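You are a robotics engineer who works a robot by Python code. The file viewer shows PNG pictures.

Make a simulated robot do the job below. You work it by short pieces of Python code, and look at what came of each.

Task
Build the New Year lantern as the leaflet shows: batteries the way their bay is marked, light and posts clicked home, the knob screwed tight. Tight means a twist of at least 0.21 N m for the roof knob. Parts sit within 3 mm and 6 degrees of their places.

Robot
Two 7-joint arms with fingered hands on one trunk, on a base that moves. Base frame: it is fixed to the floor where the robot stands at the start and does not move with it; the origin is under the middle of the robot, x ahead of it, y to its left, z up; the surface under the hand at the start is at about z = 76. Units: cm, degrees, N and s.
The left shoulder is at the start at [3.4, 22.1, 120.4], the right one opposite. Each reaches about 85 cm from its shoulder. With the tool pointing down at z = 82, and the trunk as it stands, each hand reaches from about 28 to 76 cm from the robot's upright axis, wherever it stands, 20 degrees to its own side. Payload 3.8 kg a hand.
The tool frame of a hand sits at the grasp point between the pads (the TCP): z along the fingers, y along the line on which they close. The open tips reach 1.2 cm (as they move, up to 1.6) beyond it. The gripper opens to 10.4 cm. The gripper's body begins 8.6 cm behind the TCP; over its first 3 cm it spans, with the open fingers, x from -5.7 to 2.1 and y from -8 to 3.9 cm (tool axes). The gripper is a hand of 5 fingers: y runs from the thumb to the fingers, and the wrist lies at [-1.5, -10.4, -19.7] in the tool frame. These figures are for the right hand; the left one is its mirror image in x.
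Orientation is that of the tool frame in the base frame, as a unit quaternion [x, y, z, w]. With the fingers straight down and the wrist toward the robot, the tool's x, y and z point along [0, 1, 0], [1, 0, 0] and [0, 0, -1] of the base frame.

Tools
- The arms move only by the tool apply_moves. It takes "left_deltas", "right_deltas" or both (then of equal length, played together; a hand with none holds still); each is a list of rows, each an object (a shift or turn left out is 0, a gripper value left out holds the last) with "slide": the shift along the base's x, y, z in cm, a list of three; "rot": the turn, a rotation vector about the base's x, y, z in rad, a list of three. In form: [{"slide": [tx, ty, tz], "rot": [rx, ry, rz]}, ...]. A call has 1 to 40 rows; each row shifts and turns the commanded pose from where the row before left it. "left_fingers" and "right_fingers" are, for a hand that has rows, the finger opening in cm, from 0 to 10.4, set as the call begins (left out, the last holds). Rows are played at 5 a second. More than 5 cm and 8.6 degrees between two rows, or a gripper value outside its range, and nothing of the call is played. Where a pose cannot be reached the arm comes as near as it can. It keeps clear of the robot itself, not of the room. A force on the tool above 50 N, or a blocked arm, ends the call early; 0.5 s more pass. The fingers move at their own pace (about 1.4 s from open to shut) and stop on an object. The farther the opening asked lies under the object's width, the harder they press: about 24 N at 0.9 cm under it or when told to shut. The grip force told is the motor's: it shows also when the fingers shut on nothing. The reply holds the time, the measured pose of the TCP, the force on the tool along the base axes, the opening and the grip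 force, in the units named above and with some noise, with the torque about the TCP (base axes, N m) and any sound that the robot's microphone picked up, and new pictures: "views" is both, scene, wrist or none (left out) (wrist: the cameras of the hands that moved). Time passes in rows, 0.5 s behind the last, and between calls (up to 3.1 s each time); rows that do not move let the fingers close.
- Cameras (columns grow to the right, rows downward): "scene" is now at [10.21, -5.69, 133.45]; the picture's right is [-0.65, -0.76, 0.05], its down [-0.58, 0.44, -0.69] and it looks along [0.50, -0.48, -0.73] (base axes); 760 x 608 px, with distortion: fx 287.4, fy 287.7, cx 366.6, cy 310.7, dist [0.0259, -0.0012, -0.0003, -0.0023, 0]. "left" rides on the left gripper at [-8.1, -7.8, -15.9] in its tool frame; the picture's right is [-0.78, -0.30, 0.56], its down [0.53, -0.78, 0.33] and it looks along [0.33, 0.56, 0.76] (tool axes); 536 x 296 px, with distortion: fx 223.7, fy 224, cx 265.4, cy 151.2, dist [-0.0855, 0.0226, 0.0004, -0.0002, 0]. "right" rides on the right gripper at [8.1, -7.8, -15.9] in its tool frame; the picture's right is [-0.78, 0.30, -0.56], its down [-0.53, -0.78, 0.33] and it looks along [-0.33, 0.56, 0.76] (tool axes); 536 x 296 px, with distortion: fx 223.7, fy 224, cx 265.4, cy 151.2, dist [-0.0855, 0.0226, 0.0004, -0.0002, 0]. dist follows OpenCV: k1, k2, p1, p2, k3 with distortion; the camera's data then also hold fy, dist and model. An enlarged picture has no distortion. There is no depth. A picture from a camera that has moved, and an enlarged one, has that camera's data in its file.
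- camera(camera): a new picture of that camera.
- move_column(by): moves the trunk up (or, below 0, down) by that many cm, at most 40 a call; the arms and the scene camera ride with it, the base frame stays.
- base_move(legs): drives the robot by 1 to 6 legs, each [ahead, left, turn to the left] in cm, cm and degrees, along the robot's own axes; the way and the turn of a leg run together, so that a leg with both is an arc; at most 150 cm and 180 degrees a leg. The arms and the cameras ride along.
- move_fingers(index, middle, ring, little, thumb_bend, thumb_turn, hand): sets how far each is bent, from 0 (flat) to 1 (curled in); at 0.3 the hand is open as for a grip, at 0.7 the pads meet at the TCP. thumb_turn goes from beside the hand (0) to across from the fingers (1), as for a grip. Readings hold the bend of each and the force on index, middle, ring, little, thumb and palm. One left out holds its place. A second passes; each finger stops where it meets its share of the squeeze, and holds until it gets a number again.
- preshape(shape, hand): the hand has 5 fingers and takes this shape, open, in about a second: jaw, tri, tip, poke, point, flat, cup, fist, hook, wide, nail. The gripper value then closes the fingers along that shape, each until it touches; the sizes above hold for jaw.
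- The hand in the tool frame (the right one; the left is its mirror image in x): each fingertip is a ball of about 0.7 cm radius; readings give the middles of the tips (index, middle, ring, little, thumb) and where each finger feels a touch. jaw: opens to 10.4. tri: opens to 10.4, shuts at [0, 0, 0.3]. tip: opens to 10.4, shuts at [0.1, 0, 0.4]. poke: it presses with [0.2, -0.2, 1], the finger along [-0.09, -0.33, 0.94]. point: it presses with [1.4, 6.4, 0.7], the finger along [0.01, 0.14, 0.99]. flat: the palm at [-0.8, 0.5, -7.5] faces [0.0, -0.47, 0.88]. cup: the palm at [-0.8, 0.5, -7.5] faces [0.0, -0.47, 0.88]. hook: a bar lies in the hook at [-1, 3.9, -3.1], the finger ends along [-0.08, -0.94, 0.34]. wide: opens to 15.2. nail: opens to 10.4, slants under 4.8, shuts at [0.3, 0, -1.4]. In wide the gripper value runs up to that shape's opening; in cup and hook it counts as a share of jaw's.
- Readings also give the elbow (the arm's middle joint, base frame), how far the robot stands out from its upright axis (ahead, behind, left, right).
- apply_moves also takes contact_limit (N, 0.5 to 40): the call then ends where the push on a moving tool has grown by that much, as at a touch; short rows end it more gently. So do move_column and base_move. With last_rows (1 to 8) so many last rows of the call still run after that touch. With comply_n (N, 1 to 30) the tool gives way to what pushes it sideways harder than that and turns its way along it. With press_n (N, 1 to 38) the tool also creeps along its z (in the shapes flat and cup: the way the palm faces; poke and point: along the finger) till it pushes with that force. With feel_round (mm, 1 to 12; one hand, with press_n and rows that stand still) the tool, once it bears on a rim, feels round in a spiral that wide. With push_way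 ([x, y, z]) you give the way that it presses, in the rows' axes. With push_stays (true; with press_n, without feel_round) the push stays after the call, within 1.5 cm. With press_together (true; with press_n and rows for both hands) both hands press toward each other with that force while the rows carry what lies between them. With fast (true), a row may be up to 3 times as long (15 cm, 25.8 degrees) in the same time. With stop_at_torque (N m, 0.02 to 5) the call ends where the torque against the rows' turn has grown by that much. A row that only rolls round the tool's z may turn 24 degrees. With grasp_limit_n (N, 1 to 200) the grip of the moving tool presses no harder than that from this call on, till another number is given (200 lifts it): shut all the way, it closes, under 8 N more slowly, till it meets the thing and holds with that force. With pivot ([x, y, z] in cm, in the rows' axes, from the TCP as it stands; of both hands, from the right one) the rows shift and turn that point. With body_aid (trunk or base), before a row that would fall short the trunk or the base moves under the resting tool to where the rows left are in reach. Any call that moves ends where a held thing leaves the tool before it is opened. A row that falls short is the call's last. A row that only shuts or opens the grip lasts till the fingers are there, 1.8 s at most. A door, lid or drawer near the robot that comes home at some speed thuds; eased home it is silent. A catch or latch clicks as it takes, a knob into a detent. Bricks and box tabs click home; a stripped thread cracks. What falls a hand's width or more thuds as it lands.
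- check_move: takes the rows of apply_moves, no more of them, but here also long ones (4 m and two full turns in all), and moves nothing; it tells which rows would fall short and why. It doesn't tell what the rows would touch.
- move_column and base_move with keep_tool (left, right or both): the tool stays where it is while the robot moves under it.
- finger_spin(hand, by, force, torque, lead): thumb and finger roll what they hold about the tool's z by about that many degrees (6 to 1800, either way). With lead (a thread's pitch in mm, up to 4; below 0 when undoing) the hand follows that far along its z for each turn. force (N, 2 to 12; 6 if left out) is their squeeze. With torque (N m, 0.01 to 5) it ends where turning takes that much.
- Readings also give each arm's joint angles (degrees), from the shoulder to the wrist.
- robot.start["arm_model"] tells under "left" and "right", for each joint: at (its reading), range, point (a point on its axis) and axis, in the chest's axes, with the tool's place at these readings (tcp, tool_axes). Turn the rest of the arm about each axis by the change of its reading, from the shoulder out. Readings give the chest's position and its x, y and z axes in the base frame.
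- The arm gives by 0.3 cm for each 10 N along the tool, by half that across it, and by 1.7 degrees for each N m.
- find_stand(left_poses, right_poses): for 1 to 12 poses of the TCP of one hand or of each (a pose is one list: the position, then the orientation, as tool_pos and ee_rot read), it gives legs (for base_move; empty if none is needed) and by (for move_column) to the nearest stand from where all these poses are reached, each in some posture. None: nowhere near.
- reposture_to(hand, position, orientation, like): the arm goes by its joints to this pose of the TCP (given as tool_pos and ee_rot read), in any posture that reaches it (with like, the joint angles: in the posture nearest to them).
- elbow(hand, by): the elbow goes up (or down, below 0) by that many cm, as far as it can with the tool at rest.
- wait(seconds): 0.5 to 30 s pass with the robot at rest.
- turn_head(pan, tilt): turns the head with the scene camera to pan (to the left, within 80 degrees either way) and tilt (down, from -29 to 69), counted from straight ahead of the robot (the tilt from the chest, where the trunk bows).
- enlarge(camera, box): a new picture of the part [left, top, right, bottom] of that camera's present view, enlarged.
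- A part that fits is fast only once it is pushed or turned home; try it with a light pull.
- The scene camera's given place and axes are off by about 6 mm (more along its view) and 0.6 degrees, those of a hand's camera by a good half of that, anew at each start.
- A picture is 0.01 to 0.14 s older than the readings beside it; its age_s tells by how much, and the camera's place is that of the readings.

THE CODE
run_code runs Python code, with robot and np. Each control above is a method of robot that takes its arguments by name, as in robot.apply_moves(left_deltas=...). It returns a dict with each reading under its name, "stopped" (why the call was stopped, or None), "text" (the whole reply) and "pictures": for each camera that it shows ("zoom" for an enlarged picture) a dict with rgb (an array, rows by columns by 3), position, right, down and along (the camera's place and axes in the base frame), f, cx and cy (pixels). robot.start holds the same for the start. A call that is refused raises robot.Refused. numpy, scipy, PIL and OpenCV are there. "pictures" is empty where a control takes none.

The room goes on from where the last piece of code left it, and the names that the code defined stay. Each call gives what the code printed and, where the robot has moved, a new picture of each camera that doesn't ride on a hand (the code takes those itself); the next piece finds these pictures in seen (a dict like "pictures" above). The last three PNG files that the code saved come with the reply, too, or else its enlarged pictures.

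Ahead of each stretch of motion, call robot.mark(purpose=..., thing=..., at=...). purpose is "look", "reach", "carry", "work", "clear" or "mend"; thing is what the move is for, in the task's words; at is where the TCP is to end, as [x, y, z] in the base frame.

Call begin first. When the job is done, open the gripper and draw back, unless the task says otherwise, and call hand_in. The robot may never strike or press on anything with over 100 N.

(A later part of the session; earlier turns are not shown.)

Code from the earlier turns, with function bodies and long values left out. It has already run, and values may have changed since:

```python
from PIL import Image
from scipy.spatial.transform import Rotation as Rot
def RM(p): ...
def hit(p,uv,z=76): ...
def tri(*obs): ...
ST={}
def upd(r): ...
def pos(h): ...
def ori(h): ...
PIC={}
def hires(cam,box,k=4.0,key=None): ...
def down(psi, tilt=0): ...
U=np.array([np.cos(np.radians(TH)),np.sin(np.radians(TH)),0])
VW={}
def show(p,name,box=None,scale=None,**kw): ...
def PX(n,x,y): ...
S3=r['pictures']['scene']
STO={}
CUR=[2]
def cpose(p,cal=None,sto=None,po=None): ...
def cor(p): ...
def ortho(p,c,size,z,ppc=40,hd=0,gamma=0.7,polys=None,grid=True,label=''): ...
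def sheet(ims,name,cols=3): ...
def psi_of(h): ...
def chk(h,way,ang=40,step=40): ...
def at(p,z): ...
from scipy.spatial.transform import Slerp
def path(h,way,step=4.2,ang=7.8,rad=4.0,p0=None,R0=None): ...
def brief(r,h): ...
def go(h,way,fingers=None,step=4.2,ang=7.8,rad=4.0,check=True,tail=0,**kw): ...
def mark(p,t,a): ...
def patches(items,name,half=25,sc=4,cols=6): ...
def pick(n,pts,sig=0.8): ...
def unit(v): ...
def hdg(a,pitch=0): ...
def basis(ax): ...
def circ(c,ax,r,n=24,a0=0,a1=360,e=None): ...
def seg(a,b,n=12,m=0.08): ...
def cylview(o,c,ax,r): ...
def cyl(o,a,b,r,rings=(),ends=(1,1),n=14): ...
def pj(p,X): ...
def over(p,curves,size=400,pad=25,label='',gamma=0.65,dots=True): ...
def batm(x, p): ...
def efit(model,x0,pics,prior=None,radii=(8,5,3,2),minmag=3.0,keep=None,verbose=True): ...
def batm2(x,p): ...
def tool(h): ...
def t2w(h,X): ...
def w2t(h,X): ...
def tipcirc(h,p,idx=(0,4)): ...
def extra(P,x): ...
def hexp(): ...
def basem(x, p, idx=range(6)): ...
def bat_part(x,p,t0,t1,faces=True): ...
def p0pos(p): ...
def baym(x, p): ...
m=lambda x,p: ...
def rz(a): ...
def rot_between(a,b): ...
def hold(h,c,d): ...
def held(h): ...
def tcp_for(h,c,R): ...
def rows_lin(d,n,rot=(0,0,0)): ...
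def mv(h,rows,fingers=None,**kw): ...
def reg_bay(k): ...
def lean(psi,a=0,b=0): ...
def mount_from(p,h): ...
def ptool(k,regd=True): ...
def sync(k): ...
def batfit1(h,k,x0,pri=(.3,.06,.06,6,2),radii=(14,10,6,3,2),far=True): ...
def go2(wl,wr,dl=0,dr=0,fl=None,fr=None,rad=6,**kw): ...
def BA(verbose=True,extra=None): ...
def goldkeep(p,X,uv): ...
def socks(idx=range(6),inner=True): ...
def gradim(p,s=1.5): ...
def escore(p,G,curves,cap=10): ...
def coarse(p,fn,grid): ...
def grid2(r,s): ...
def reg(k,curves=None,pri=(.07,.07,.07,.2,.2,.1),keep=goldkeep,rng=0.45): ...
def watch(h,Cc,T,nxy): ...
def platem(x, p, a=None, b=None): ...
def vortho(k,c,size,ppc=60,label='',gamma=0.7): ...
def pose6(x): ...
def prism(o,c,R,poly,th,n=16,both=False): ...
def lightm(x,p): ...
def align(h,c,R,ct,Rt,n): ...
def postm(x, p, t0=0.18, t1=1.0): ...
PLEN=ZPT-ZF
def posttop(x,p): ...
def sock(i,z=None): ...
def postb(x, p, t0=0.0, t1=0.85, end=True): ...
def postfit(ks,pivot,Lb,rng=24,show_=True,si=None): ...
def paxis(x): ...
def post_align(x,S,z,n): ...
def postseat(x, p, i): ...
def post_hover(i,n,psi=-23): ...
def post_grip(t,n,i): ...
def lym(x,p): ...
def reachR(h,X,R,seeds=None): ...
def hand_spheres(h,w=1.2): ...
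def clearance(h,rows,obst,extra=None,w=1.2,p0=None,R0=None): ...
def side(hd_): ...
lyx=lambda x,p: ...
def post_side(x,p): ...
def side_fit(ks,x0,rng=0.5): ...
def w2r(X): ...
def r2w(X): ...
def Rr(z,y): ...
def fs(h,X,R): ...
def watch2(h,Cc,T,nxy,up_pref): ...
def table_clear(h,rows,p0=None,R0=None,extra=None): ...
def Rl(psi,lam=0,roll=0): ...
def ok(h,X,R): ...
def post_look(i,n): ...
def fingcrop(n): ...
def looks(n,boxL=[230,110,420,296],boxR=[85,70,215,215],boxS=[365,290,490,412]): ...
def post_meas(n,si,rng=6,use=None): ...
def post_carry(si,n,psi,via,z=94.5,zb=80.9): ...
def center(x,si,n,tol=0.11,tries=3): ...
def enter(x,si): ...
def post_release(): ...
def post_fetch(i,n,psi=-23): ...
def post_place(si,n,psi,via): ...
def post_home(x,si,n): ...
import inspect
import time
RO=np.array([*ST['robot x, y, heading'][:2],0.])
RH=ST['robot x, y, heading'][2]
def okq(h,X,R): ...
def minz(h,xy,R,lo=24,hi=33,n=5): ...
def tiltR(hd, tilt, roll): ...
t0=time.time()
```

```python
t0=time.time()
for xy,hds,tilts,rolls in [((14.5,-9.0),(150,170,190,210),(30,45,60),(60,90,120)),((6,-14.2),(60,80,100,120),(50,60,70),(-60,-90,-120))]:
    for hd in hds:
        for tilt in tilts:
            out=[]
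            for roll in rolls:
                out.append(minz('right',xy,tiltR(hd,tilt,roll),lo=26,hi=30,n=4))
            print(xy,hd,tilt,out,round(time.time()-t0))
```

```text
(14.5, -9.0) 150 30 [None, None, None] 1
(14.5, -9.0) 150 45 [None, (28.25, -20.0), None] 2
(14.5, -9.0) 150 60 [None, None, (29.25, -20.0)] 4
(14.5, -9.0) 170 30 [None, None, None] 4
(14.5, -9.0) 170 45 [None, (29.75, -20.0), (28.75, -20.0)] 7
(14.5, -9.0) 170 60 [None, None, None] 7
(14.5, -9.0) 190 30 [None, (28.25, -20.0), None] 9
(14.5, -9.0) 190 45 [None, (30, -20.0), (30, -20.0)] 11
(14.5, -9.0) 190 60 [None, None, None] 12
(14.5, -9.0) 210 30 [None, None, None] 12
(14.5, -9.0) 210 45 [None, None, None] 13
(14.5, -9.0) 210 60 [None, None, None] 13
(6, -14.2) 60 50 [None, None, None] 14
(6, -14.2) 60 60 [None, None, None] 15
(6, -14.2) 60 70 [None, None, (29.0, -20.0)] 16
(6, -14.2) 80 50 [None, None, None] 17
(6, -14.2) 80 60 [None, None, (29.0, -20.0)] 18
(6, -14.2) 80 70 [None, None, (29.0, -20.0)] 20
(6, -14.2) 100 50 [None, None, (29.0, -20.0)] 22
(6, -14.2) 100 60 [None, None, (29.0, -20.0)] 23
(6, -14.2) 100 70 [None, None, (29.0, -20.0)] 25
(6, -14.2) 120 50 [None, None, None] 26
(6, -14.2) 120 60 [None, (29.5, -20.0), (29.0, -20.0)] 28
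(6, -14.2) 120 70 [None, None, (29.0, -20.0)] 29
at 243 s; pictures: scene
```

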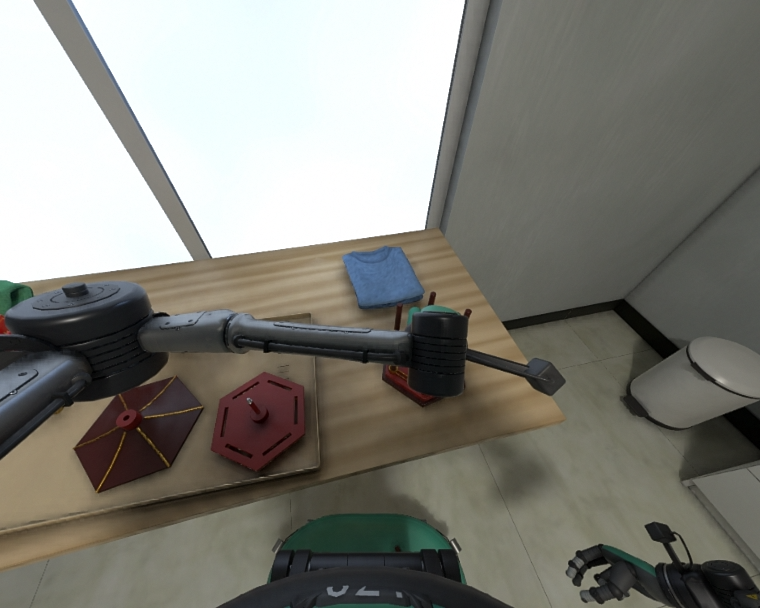

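```python
t0=time.time()
R_=tiltR(190,30,90)
for xx in (16,18,20,21,22,23,24,25,26,27,28,30):
    print(xx,[minz('right',(xx,yy),R_,lo=22,hi=30,n=5) for yy in (-5,-12)],round(time.time()-t0))
```

```text
16 [(29.25, -20.0), (28.75, -20.0)] 2
18 [None, None] 3
20 [None, None] 3
21 [None, None] 4
22 [None, None] 4
23 [None, None] 4
24 [None, None] 5
25 [None, None] 5
26 [None, None] 6
27 [None, None] 6
28 [None, None] 6
30 [None, None] 7
at 243 s; pictures: scene
```

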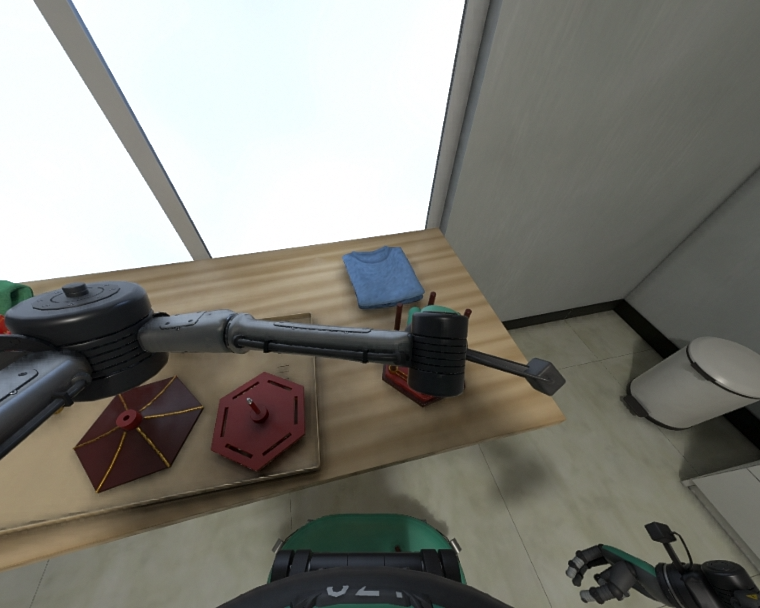

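```python
t0=time.time()
R_=tiltR(90,0,0)
for yy in (-22,-24,-26,-27,-28,-29,-30,-32):
    print(yy,[minz('right',(xx,yy),R_,lo=21,hi=29,n=5) for xx in (0,8,14,18)],round(time.time()-t0))
e0=hit(S3,(330,483),76);e1=hit(S3,(564,422),76);print(w2r(e0),w2r(e1),U)
```

```text
-22 [(29, -20.0), (27.75, -20.0), (27.75, -20.0), (28.75, -20.0)] 5
-24 [None, (27.75, -20.0), (27.75, -20.0), None] 8
-26 [None, (27.75, -20.0), (27.75, -20.0), None] 11
-27 [None, (28.5, -20.0), (28.0, -20.0), None] 14
-28 [None, None, None, None] 15
-29 [None, None, None, None] 16
-30 [None, None, None, None] 17
-32 [None, None, None, None] 17
[21.11  6.66 76.  ] [ 31.75 -37.87  76.  ] [ 0.92 -0.4   0.  ]
at 243 s; pictures: scene
```

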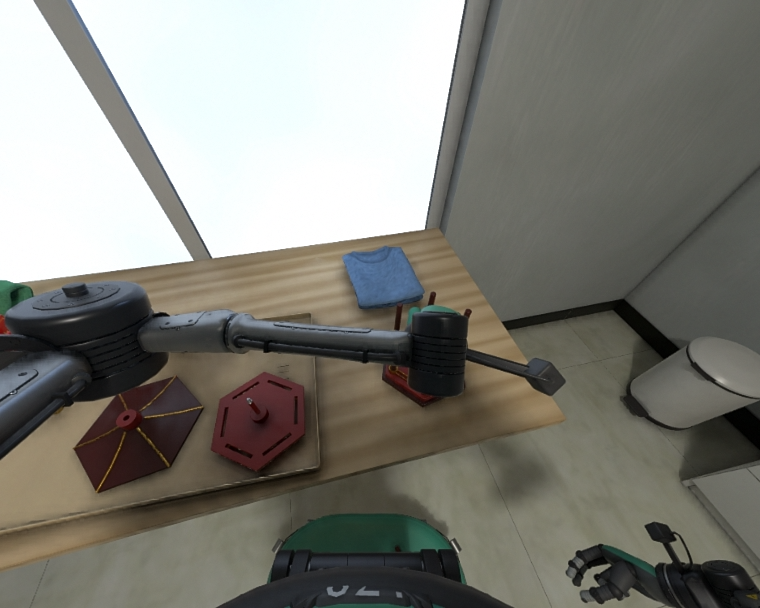

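```python
S=seen['scene'] if 'scene' in seen else None
hires('scene',[380,250,760,608],2,'S73');c=cor('S73');show(c,'a.png')
p=pos('left')
way=[(at(p,97),None),(r2w([36,10,114]),down(RH-10))]
rows=path('left',way,4.2,7.8,4);print(len(rows),robot.check_move(left_deltas=rows)['text'][:300])
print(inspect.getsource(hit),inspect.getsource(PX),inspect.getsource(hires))
```

```text
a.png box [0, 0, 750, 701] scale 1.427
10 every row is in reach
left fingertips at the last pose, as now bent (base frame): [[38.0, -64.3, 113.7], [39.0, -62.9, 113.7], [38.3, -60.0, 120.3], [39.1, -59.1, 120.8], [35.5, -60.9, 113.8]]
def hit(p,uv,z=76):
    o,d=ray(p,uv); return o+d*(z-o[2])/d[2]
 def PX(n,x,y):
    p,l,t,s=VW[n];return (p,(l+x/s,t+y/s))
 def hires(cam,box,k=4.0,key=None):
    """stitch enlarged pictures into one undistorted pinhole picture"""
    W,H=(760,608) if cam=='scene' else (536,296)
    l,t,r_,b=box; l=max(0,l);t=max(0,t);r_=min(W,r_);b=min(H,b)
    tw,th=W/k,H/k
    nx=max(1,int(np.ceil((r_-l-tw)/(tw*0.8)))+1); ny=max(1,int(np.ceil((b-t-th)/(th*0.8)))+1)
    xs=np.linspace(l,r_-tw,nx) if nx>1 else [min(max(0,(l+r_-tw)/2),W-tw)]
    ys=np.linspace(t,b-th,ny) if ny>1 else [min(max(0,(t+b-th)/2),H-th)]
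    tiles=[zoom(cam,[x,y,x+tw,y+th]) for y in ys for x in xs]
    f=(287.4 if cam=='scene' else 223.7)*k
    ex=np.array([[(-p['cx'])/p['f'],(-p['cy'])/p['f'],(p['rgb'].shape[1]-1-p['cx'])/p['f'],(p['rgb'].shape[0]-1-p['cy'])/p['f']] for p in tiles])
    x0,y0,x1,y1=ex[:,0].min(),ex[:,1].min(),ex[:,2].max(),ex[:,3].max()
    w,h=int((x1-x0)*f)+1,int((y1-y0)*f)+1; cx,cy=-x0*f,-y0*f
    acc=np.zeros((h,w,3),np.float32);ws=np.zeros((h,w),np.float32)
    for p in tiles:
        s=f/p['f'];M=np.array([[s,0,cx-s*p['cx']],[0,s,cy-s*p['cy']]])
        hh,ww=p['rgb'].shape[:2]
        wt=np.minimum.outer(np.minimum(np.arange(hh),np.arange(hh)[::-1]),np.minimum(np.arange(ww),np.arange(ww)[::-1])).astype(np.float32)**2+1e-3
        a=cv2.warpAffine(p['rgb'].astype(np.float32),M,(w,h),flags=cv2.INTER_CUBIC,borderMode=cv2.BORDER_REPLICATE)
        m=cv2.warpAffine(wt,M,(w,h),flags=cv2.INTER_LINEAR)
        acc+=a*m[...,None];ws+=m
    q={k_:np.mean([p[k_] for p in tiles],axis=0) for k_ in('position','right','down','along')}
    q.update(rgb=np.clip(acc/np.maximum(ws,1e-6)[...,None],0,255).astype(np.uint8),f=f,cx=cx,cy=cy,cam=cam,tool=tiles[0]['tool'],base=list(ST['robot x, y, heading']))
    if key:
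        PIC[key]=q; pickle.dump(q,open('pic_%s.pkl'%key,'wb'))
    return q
at 243 s; pictures: scene, a.png
```

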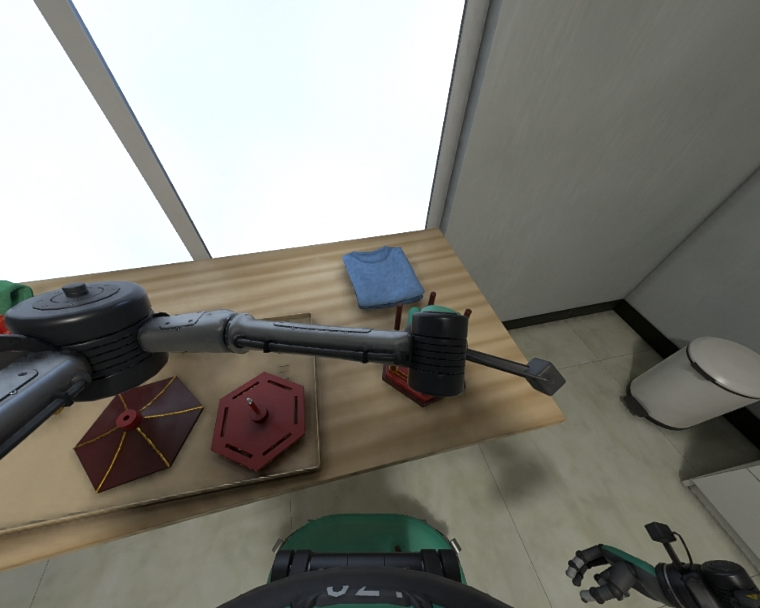

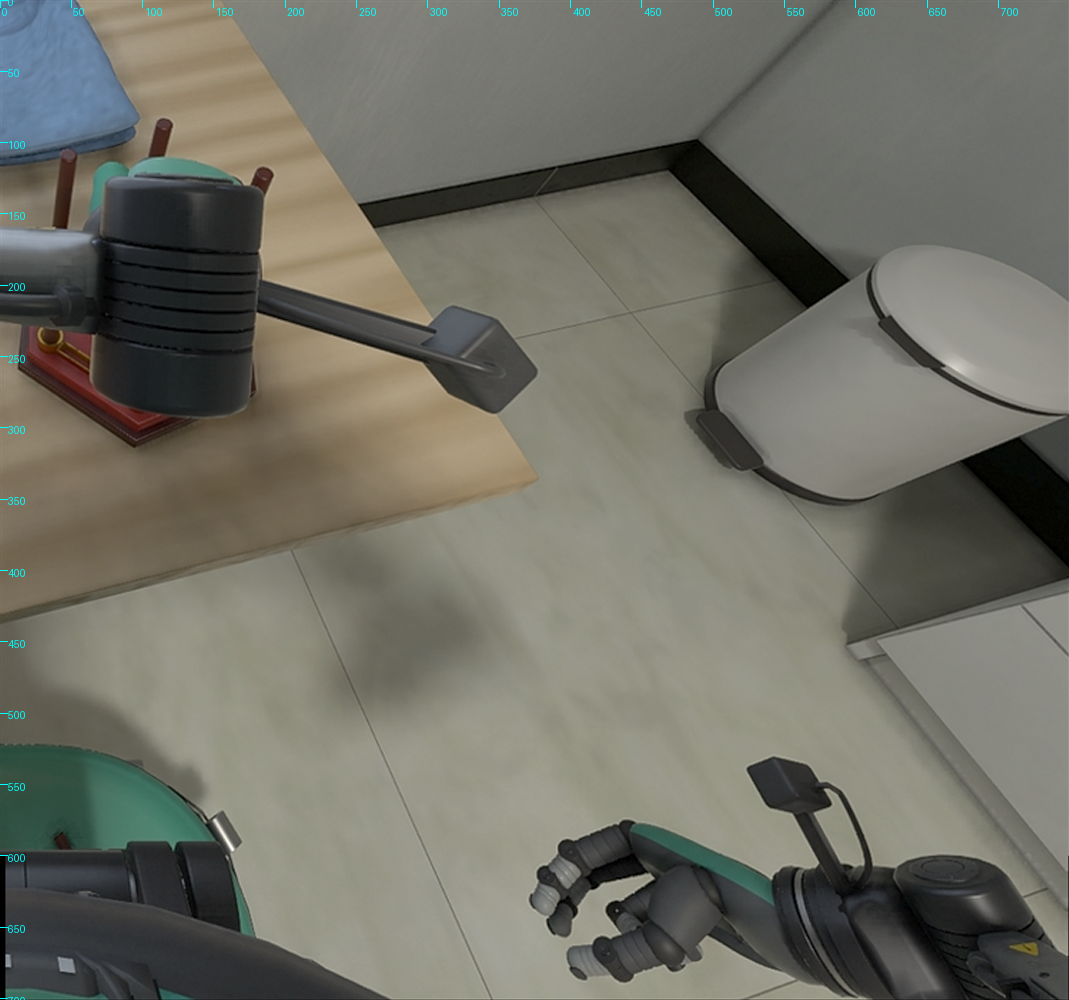

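```python
for uv in [(848,645),(1068,930),(690,420)]:
    p_,q_=PX('a.png',*uv) if 'a.png' in VW else (None,None)
    print(w2r(hit(p_,q_,0)))
mark('clear','post',way[-1][0])
r=go('left',way)
```

```text
Traceback (most recent call last):
  File "code122", line 3, in <module>
    print(w2r(hit(p_,q_,0)))
              ~~~^^^^^^^^^
  File "code3", line 16, in hit
    o,d=ray(p,uv); return o+d*(z-o[2])/d[2]
        ~~~^^^^^^
  File "code3", line 12, in ray
    K,D=KD(p)
        ~~^^^
  File "code3", line 5, in KD
    K=np.array([[p['f'],0,p['cx']],[0,p.get('fy',p['f']),p['cy']],[0,0,1.]])
                 ~^^^^^
TypeError: 'NoneType' object is not subscriptable
at 243 s; pictures: none, as the robot has not moved
```

```python
print(list(VW.keys()))
for uv in [(848,645),(1068,930),(690,420)]:
    print(w2r(hit(c,np.array(uv)/1.427,0)))
mark('clear','post',way[-1][0])
r=go('left',way)
```

```text
['a', 'b', 'c']
[  37.41 -123.44    0.  ]
[   7.64 -129.22    0.  ]
[  70.74 -119.6     0.  ]
t 245.7 left pos [ 37.03 -62.45 114.2 ] psi -42.4 z [ 0.  0. -1.] F [-0.3, -0.2, 0.4] T [-0.03, 0.01, -0.03] w 2.52 gf 0.1 ff [0.1, 0.0, 0.0, 0.0, 0.1, 0.0] | stopped: None
at 246 s; pictures: scene
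```

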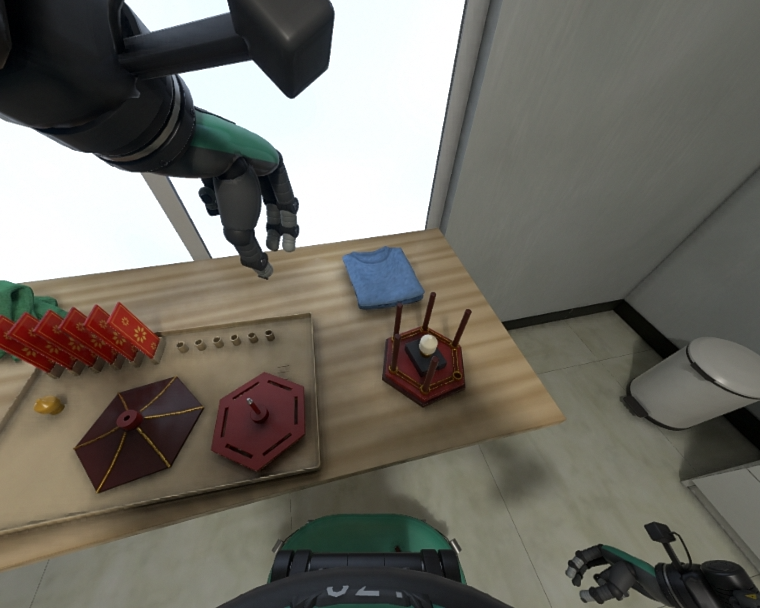

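```python
print('elbow',w2r(ST['left_elbow']))
hires('right',[130,105,230,195],6,'Rb74');RF={'Rb74':(RO.copy(),RH)}
mark('mend','post',r2w([-5,-51,52.6]))
r=upd(robot.base_move(legs=[[-15.4,-9.3,0]],contact_limit=15));print(r['text'][:300]);print(ST['robot x, y, heading'],ST['time'])
RO=np.array([*ST['robot x, y, heading'][:2],0.]);RH=ST['robot x, y, heading'][2]
hires('right',[130,105,230,195],6,'Rb75');RF['Rb75']=(RO.copy(),RH)
sheet([Image.fromarray(PIC[k]['rgb']) for k in('Rb74','Rb75')],'a.png',2)
```

```text
elbow [ 23.53  43.13 120.43]
time: 249.8
left_tool_pos: [19.28, -61.85, 114.41]
left_ee_rot: [0.914, 0.406, 0.0, -0.001]
left_contact_force: [0.7, -0.1, 0.1]
left_torque: [-0.02, 0.01, -0.01]
left_grip_width: 2.52
left_grip_force: 0.1
left_shape: tri
left_bend: [0.59, 0.6, 0.95, 0.96, 0.6, 1.0]
left_finger forces: [0.0, 0.0, 0.
[-16.3, -50.3, -32.2] 249.8
at 250 s; pictures: scene, a.png
```

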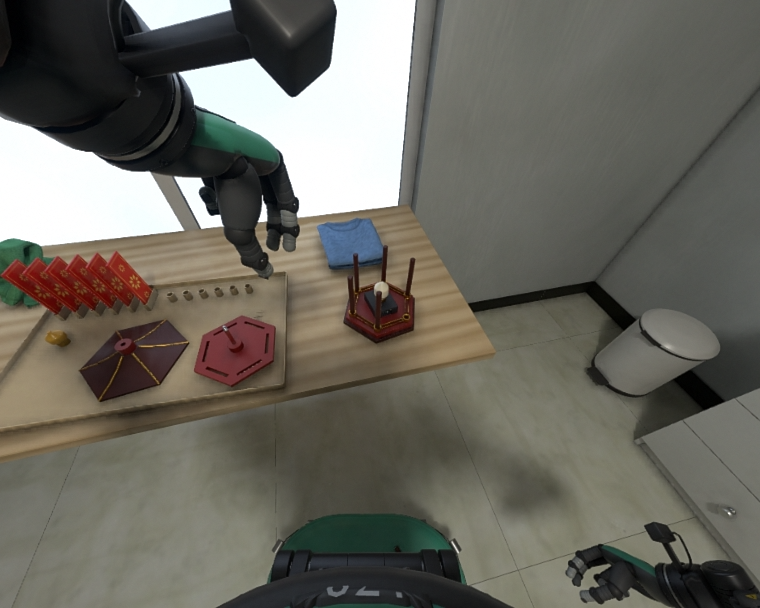

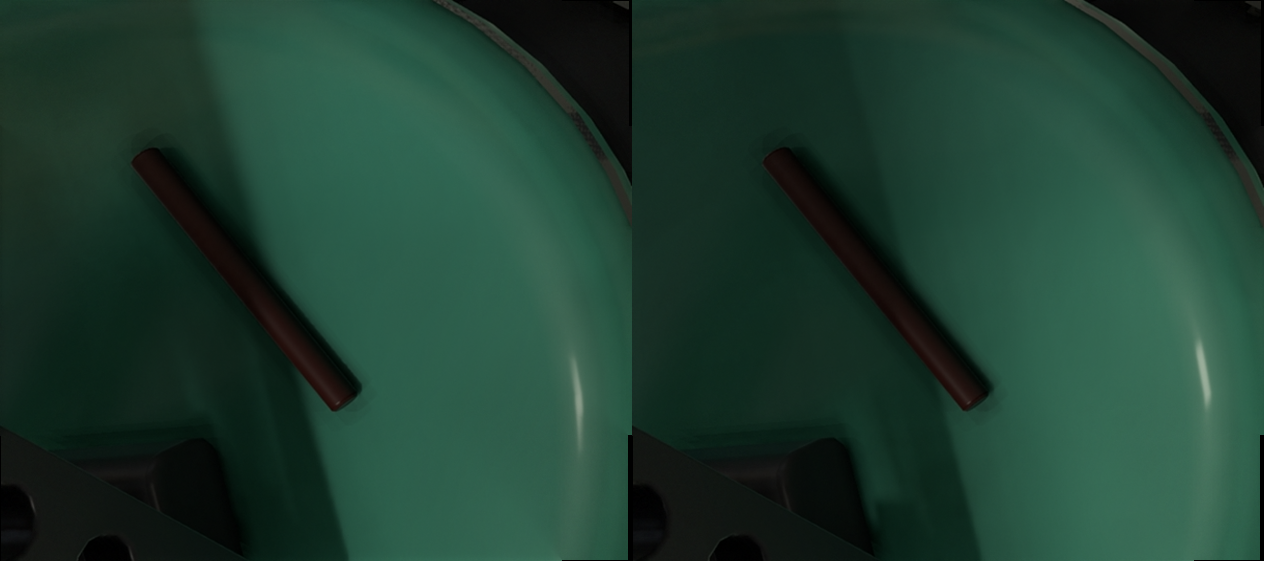

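```python
mark('mend','post',pos('right')-[0,0,20])
r=upd(robot.move_column(by=-20,contact_limit=15));print(r['stopped'],ST['time'],w2r(pos('right')),w2r(pos('left')),ST['trunk travel left (down, up)'],ST['robot x, y, heading'],ST['chest axes'],w2r(ST['chest position']))
hires('right',[0,0,536,296],2,'Rb76');RF['Rb76']=(RO.copy(),RH);show(cor('Rb76'),'a.png')
```

```text
None 262.9 [  9.49 -42.62  32.7 ] [38.03  9.19 91.23] [-7.7, 37.9] [-16.29, -50.3, -32.2] [[0.789, -0.4952, -0.3635], [0.5316, 0.847, 0.0001], [0.3079, -0.1933, 0.9316]] [ 7.55 -0.13 98.74]
a.png box [0, 0, 1170, 641] scale 1.026
at 263 s; pictures: scene, a.png
```

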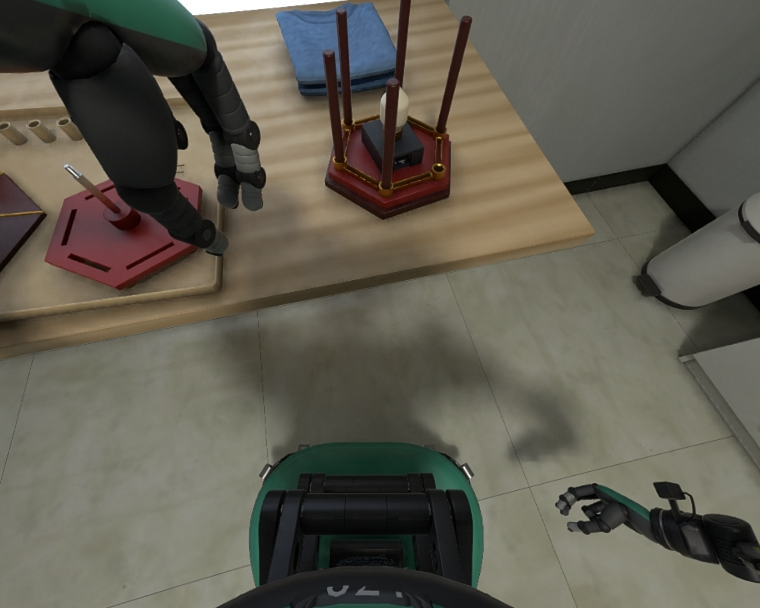

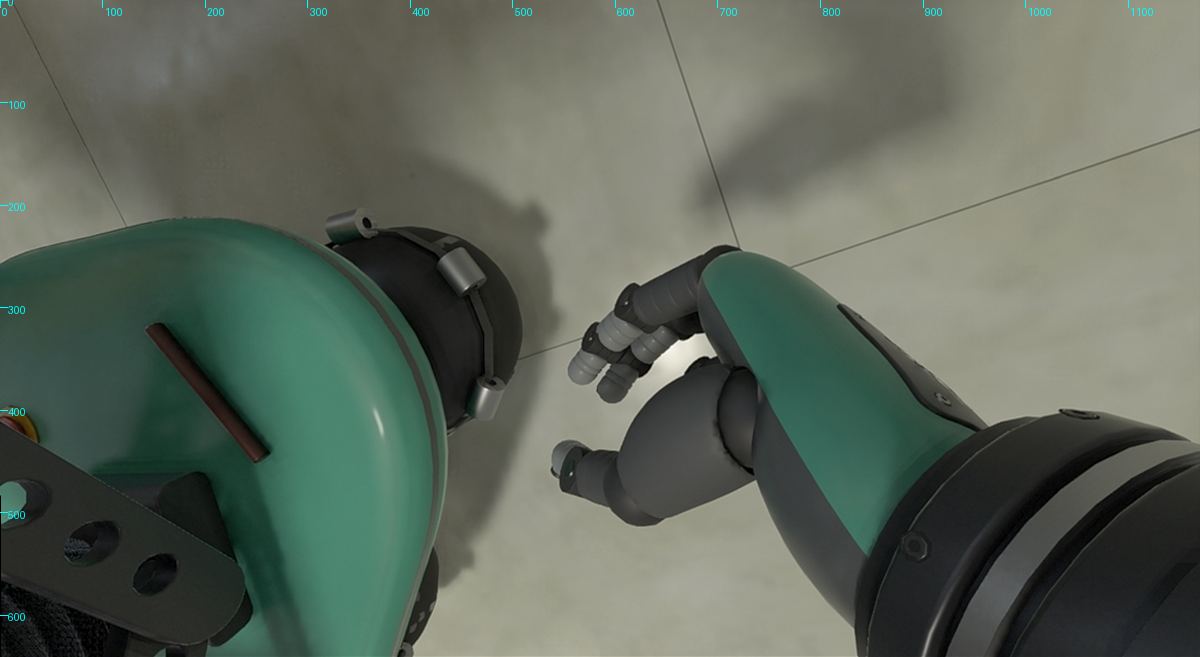

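```python
hires('right',[50,130,150,220],6,'Rb77')
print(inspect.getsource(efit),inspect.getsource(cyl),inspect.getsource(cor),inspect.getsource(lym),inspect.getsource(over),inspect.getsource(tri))
sheet([Image.fromarray(PIC[k]['rgb']) for k in('Rb75','Rb77')],'a.png',2);print([PIC[k]['rgb'].shape for k in('Rb75','Rb77')])
```

```text
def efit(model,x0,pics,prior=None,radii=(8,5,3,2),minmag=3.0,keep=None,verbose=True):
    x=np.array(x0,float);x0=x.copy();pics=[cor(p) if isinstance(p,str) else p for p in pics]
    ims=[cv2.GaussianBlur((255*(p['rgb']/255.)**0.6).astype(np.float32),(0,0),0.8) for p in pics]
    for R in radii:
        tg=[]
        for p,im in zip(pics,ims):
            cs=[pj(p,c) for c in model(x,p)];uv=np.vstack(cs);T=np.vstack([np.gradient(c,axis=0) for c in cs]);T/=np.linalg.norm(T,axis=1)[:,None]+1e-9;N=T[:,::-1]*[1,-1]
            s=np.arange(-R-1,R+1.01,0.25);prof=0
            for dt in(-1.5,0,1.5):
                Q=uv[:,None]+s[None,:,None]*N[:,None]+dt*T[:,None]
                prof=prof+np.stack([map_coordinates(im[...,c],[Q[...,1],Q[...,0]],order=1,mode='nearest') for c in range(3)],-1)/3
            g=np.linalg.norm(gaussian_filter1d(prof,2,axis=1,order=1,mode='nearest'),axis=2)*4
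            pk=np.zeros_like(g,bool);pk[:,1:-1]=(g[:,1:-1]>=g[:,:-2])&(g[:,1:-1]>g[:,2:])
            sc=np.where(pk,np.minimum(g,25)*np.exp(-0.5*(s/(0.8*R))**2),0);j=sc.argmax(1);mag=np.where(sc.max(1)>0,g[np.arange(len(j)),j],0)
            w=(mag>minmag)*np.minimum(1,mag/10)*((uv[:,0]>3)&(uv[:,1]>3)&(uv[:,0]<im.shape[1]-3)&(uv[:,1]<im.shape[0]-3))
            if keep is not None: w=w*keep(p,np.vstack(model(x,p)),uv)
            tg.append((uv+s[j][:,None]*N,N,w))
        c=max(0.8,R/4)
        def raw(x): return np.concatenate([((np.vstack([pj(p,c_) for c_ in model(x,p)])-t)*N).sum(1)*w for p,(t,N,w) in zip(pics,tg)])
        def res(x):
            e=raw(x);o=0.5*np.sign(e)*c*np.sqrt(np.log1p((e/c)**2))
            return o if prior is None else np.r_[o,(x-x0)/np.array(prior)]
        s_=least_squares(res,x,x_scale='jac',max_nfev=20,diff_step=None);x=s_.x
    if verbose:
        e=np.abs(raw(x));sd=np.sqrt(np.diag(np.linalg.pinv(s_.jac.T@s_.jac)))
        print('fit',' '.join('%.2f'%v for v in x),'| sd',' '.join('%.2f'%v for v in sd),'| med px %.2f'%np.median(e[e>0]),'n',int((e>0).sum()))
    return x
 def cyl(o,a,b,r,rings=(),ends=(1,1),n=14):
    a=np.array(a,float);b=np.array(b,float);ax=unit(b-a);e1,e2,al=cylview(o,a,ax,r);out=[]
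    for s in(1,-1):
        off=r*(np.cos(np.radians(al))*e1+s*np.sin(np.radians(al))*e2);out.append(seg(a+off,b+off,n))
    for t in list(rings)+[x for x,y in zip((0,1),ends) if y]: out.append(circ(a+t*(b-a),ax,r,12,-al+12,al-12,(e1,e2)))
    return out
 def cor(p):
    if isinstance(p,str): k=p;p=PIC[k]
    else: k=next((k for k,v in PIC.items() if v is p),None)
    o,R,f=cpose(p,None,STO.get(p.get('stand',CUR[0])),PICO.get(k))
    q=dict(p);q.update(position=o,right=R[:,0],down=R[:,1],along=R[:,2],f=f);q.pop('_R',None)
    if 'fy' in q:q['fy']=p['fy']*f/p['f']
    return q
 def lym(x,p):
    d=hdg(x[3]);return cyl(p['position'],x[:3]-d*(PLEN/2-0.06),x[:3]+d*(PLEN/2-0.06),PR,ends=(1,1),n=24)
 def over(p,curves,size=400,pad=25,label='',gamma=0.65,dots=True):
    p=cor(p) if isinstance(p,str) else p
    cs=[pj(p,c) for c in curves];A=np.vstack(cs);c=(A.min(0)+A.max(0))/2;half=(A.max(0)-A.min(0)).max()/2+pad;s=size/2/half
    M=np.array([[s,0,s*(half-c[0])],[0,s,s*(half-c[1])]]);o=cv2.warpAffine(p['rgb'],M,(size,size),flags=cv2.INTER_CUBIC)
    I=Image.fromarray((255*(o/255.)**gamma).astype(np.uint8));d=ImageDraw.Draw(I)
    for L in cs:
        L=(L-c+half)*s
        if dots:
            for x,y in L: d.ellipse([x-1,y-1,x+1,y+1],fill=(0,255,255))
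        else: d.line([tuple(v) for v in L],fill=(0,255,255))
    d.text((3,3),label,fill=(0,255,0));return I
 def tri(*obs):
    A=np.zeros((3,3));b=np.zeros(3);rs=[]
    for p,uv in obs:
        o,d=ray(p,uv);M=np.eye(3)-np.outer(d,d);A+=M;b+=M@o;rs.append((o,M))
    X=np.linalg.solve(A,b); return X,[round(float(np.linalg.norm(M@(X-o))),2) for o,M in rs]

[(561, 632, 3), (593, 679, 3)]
at 263 s; pictures: a.png
```

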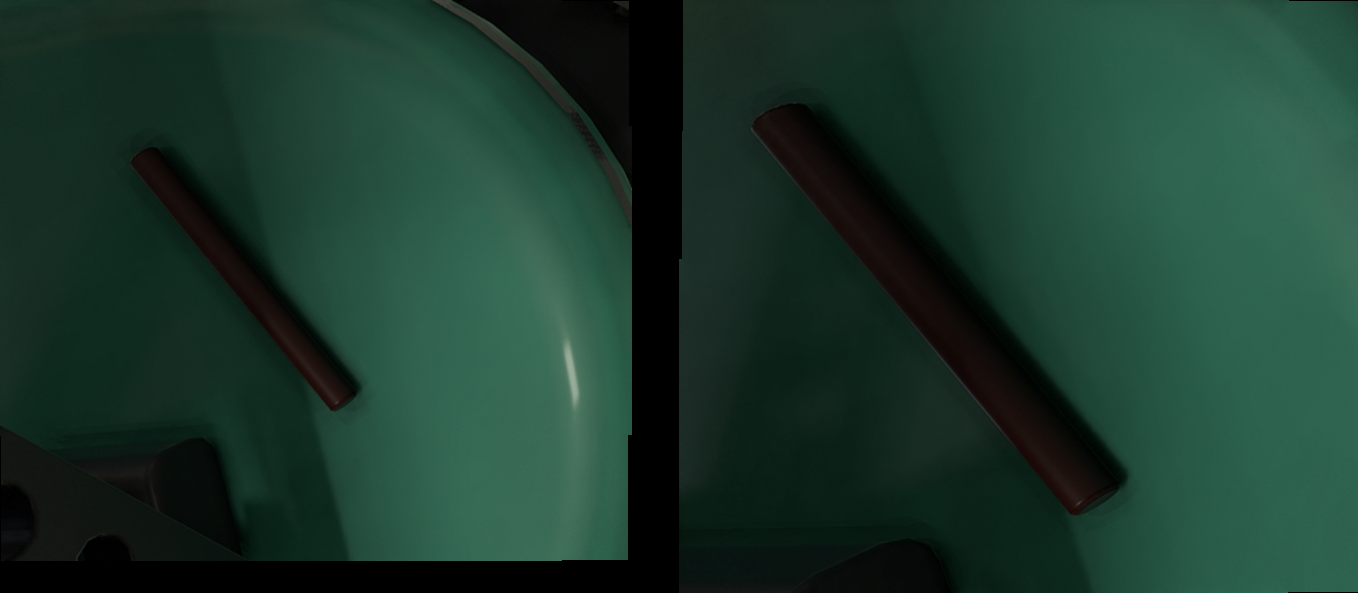

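```python
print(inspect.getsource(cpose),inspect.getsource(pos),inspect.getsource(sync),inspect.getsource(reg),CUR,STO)
A1,A2=cor('Rb75'),cor('Rb77')
e1,d1=tri((A1,(145,155)),(A2,(779-679,116)));e2,d2=tri((A1,(344,399)),(A2,(1093-679,498)));print(w2r(e1),d1,w2r(e2),d2,np.linalg.norm(e1-e2))
dd=e1-e2
xf=efit(lym,np.r_[(e1+e2)/2,np.degrees(np.arctan2(dd[1],dd[0]))],[A1,A2],radii=(8,5,3,2),minmag=1.5)
print(w2r(xf[:3]),xf[3]-RH)
for A_ in (A1,A2):
    x_=efit(lym,xf,[A_],radii=(5,3,2),minmag=1.5);print(w2r(x_[:3]),x_[3]-RH)
sheet([over(A_,lym(xf,A_),600) for A_ in (A1,A2)],'a.png',2)
```

```text
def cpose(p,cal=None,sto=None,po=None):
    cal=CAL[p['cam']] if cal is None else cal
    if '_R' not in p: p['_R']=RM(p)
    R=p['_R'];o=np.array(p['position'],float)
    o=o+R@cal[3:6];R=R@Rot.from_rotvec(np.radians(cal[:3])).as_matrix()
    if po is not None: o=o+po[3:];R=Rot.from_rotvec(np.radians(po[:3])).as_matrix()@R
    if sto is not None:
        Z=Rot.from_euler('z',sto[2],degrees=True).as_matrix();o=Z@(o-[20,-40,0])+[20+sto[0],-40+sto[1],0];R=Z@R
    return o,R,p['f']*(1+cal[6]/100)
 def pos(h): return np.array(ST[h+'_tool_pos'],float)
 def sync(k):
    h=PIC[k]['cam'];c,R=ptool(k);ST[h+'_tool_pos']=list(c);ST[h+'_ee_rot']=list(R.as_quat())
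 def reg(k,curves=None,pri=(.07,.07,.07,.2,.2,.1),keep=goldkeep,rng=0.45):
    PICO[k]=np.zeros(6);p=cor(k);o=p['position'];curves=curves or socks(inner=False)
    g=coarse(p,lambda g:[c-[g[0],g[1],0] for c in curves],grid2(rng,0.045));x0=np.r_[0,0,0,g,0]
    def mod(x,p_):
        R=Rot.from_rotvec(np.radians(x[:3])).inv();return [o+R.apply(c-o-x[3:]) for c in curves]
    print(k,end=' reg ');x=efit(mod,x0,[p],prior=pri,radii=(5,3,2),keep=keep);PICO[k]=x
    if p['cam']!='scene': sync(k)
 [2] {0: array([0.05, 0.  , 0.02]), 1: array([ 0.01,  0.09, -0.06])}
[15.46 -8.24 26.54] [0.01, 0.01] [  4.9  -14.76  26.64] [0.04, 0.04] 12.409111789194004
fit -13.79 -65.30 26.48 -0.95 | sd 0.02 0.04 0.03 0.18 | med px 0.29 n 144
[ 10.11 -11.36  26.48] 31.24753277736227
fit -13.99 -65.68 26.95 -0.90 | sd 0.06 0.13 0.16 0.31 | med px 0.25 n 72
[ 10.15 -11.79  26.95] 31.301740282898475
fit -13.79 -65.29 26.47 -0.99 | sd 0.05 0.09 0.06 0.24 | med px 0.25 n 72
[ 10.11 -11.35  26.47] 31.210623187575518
at 263 s; pictures: a.png
```

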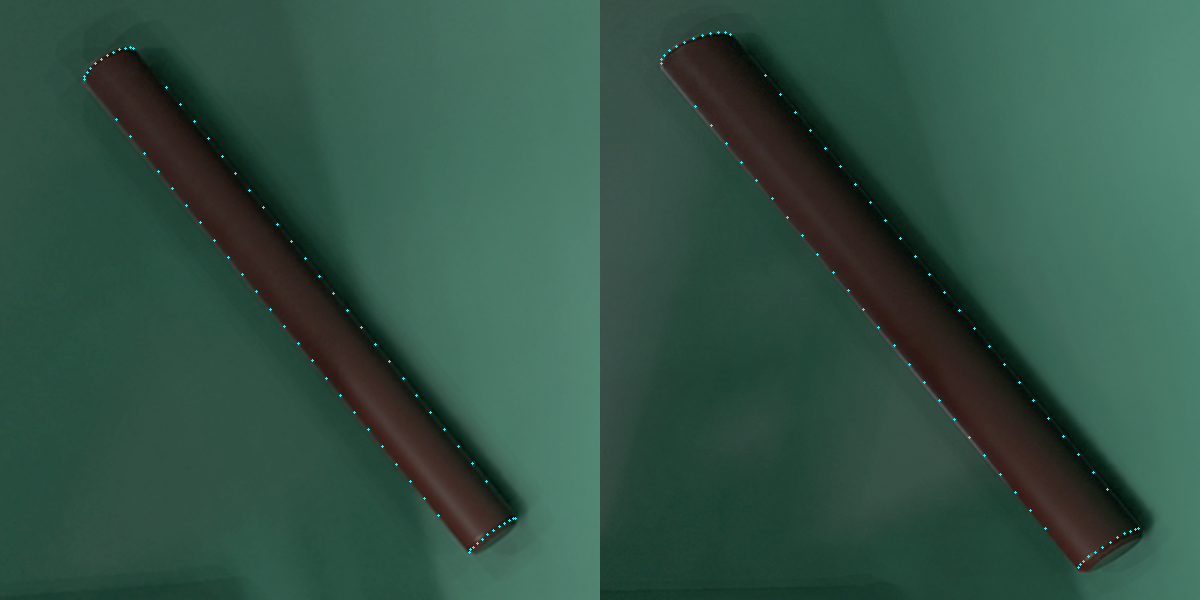

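```python
def ck(h,way,step=4.2,ang=7.8,rad=0.01,extra=[]):
    rows=path(h,way,step,ang,rad)+extra;return len(rows),robot.check_move(**{h+'_deltas':rows})['text']
R_=tiltR(90,10,0)
n,t=ck('right',[(r2w([12,-32,33]),R_),(r2w([12,-23,30]),None)],extra=rows_lin([0,0,-4],16));print(n,t)
print(ori('right').inv().apply([0,0,1]), rz(-RH).apply(ori('right').as_matrix().T))
```

```text
37 every row is in reach
right fingertips at the last pose, as now bent (base frame): [[-18.0, -74.0, 26.0], [-16.5, -74.9, 26.0], [-17.1, -78.9, 31.3], [-16.3, -79.7, 32.0], [-19.3, -77.8, 25.4]]
[ 0.39 -0.78 -0.5 ] [[ 0.7   0.6   0.39]
 [ 0.6  -0.2  -0.78]
 [-0.39  0.77 -0.5 ]]
at 263 s; pictures: scene
```

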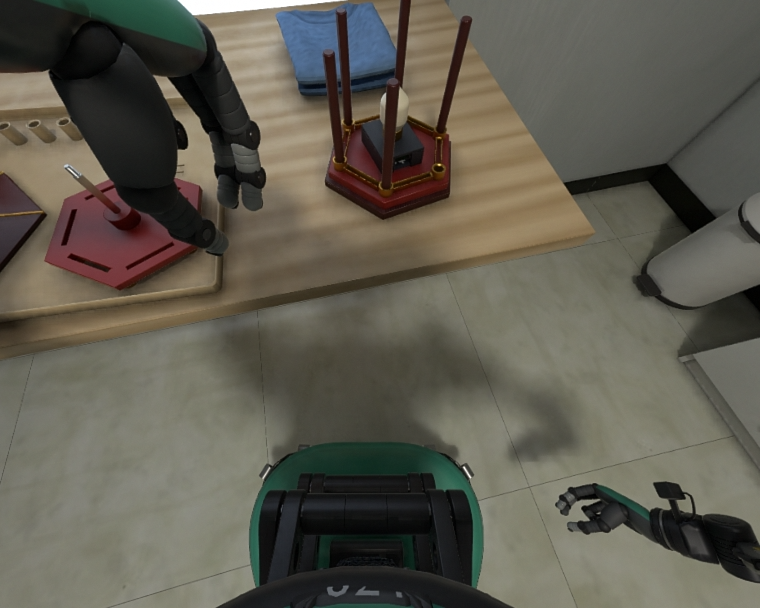

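```python
for xy in [(12,-23),(12,-20),(14,-17)]:
    n,t=ck('right',[(r2w([12,-32,33]),R_),(r2w([*xy,30]),None)],extra=rows_lin([0,0,-7],14));print(xy,n,t)
f1=w2r(xf[:3]+hdg(xf[3])*PLEN/2);f2=w2r(xf[:3]-hdg(xf[3])*PLEN/2);print(f1,f2)
```

```text
(12, -23) 35 right hand would fall short: row 26, 27, 28, 29, 30, 31, 32, 33, 34, 35 (row 26: the arm would meet the robot's body; short by 0.4 cm and 0.0 degrees; no clear posture reaches the last pose from here; with body_aid the robot looks for a place from which the rows are in reach)
right fingertips at the last pose, as now bent (base frame): [[-18.0, -74.0, 23.0], [-16.5, -74.9, 23.0], [-17.1, -78.9, 28.3], [-16.3, -79.7, 29.0], [-19.3, -77.8, 22.4]]
(12, -20) 36 right hand would fall short: row 22, 27, 28, 29, 30, 31, 32, 33, 34, 35, 36 (row 22: the arm would meet the robot's body; short by 0.4 cm and 0.0 degrees; no clear posture reaches the last pose from here; with body_aid the robot looks for a place from which the rows are in reach)
right fingertips at the last pose, as now bent (base frame): [[-16.4, -71.5, 23.0], [-14.9, -72.4, 23.0], [-15.5, -76.4, 28.4], [-14.7, -77.2, 29.0], [-17.8, -75.3, 22.4]]
(14, -17) 37 right hand would fall short: row 22, 23, 30, 31, 32, 33, 34, 35, 36, 37 (row 22: the arm would meet the robot's body; short by 2.5 cm and 0.0 degrees; no clear posture reaches the last pose from here; with body_aid the robot looks for a place from which the rows are in reach)
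right fingertips at the last pose, as now bent (base frame): [[-13.2, -69.9, 23.0], [-11.7, -70.9, 23.0], [-12.3, -74.8, 28.4], [-11.5, -75.6, 29.0], [-14.6, -73.8, 22.4]]
[15.48 -8.1  26.48] [  4.75 -14.62  26.48]
at 263 s; pictures: scene
```

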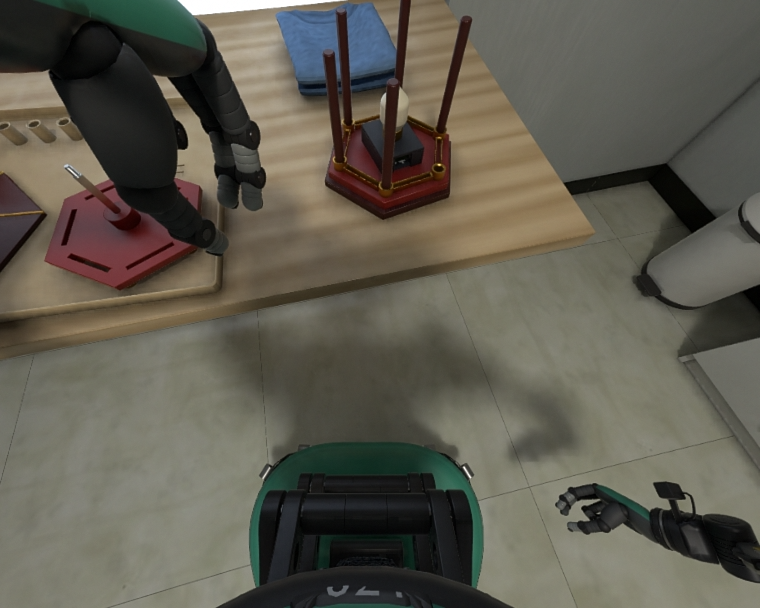

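```python
import re
def lrows(h,way,p0=None,R0=None):
    p=pos(h) if p0 is None else p0;R=ori(h) if R0 is None else R0;rows=[]
    for X,Rn in way:
        Rn=R if Rn is None else Rn
        rows.append({'slide':[float(v) for v in np.array(X)-p],'rot':[float(v) for v in (Rn*R.inv()).as_rotvec()]});p=np.array(X);R=Rn
    return rows
def probe(h,way):
    t=robot.check_move(**{h+'_deltas':lrows(h,way)})['text'].split('\n')[0]
    if 'every row' in t: return (0,0.,'')
    m_=re.search(r'\(row (\d+): (.*?); short by ([\d.]+) cm and ([\d.]+) deg',t)
    return (int(m_[1]),float(m_[3]),m_[2][:40],float(m_[4])) if m_ else t
R_=tiltR(90,15,0)
for xx in (-5,0,5,10,14,18,21):
    print(xx,probe('right',[(r2w([xx,-36,24.5]),R_),(r2w([xx,-22,24.5]),None)]),probe('right',[(r2w([xx,-36,25.5]),R_),(r2w([xx,-22,25.5]),None)]),probe('right',[(r2w([xx,-36,26.5]),R_),(r2w([xx,-22,26.5]),None)]))
```

```text
-5 (1, 7.2, 'the arm is stretched', 54.0) (1, 5.3, 'the arm is stretched', 41.0) (1, 3.2, 'the arm is stretched', 25.0)
0 (1, 4.5, 'the arm is stretched', 42.0) (1, 2.5, 'the arm is stretched', 25.0) (2, 10.4, "the arm would meet the robot's body", 0.0)
5 (1, 2.9, 'the arm is stretched', 33.0) (1, 0.5, 'the arm is stretched', 6.0) (2, 9.9, "the arm would meet the robot's body", 0.0)
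10 (1, 2.3, 'the arm is stretched', 28.0) (2, 9.1, "the arm would meet the robot's body", 0.0) (2, 8.8, "the arm would meet the robot's body", 0.0)
14 (1, 2.7, 'the arm is stretched', 31.0) (2, 7.5, "the arm would meet the robot's body", 0.0) (2, 7.2, "the arm would meet the robot's body", 0.0)
18 (1, 3.3, 'the arm is stretched', 32.0) (1, 1.7, 'the arm is stretched', 16.0) (2, 4.9, "the arm would meet the robot's body", 0.0)
21 (1, 4.8, 'the arm is stretched', 42.0) (1, 2.9, 'the arm is stretched', 25.0) (2, 2.5, "the arm would meet the robot's body", 0.0)
at 263 s; pictures: scene
```

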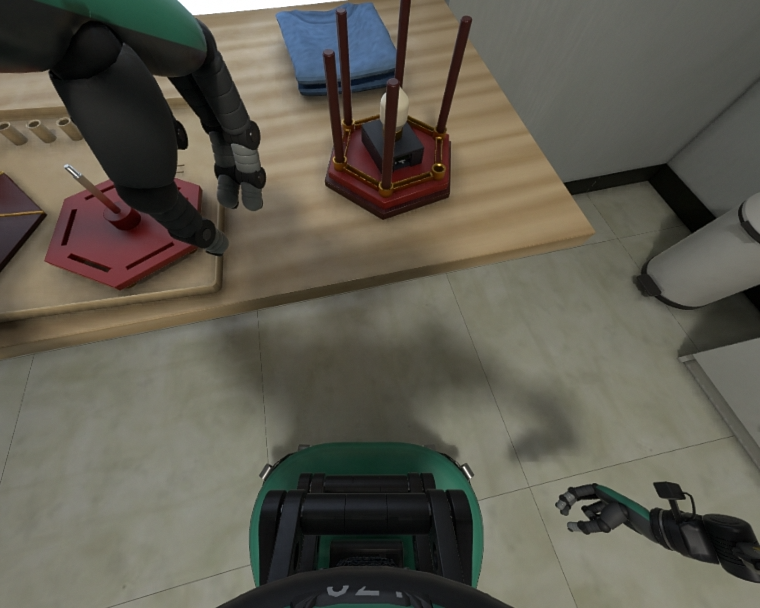

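```python
t0=time.time()
ax=unit(f1-f2)
def approach(P,R,back=10,up=1.5,via=[26,-30,33]):
    z=rz(-RH).apply(R.apply([0,0,1]));zh=unit(np.r_[z[:2],0])
    return [(r2w(via),Slerp([0,1],Rot.concatenate([ori('right'),R]))(0.55)),(r2w(P-zh*back+[0,0,up]),R),(r2w(P+[0,0,up*0.5]),None),(r2w(P),None)]
for dist in (1.5,):
  for hd in (211,200,190,180):
    for tilt in (20,30,40,50,60):
        P=at(f1-ax*dist,28.7);print(dist,hd,tilt,probe('right',approach(P,tiltR(hd,tilt,90),back=6)))
print(time.time()-t0)
```

```text
1.5 211 20 (3, 3.4, "the arm would meet the robot's body", 0.0)
1.5 211 30 (3, 1.6, "the arm would meet the robot's body", 0.0)
1.5 211 40 (0, 0.0, '')
1.5 211 50 (1, 5.3, 'the arm is stretched', 19.0)
1.5 211 60 (1, 8.2, 'the arm is stretched', 30.0)
1.5 200 20 (3, 2.2, "the arm would meet the robot's body", 0.0)
1.5 200 30 (3, 0.8, "the arm would meet the robot's body", 0.0)
1.5 200 40 (0, 0.0, '')
1.5 200 50 (1, 3.3, 'the arm is stretched', 11.0)
1.5 200 60 (1, 7.0, 'the arm is stretched', 23.0)
1.5 190 20 (3, 2.2, "the arm would meet the robot's body", 0.0)
1.5 190 30 (0, 0.0, '')
1.5 190 40 (0, 0.0, '')
1.5 190 50 (1, 0.9, 'the arm is stretched', 3.0)
1.5 190 60 (1, 5.3, 'the arm is stretched', 16.0)
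1.5 180 20 (3, 2.7, "the arm would meet the robot's body", 0.0)
1.5 180 30 (3, 0.4, "the arm would meet the robot's body", 0.0)
1.5 180 40 (0, 0.0, '')
1.5 180 50 (0, 0.0, '')
1.5 180 60 (1, 3.8, 'the arm is stretched', 11.0)
8.510085344314575
at 263 s; pictures: scene
```

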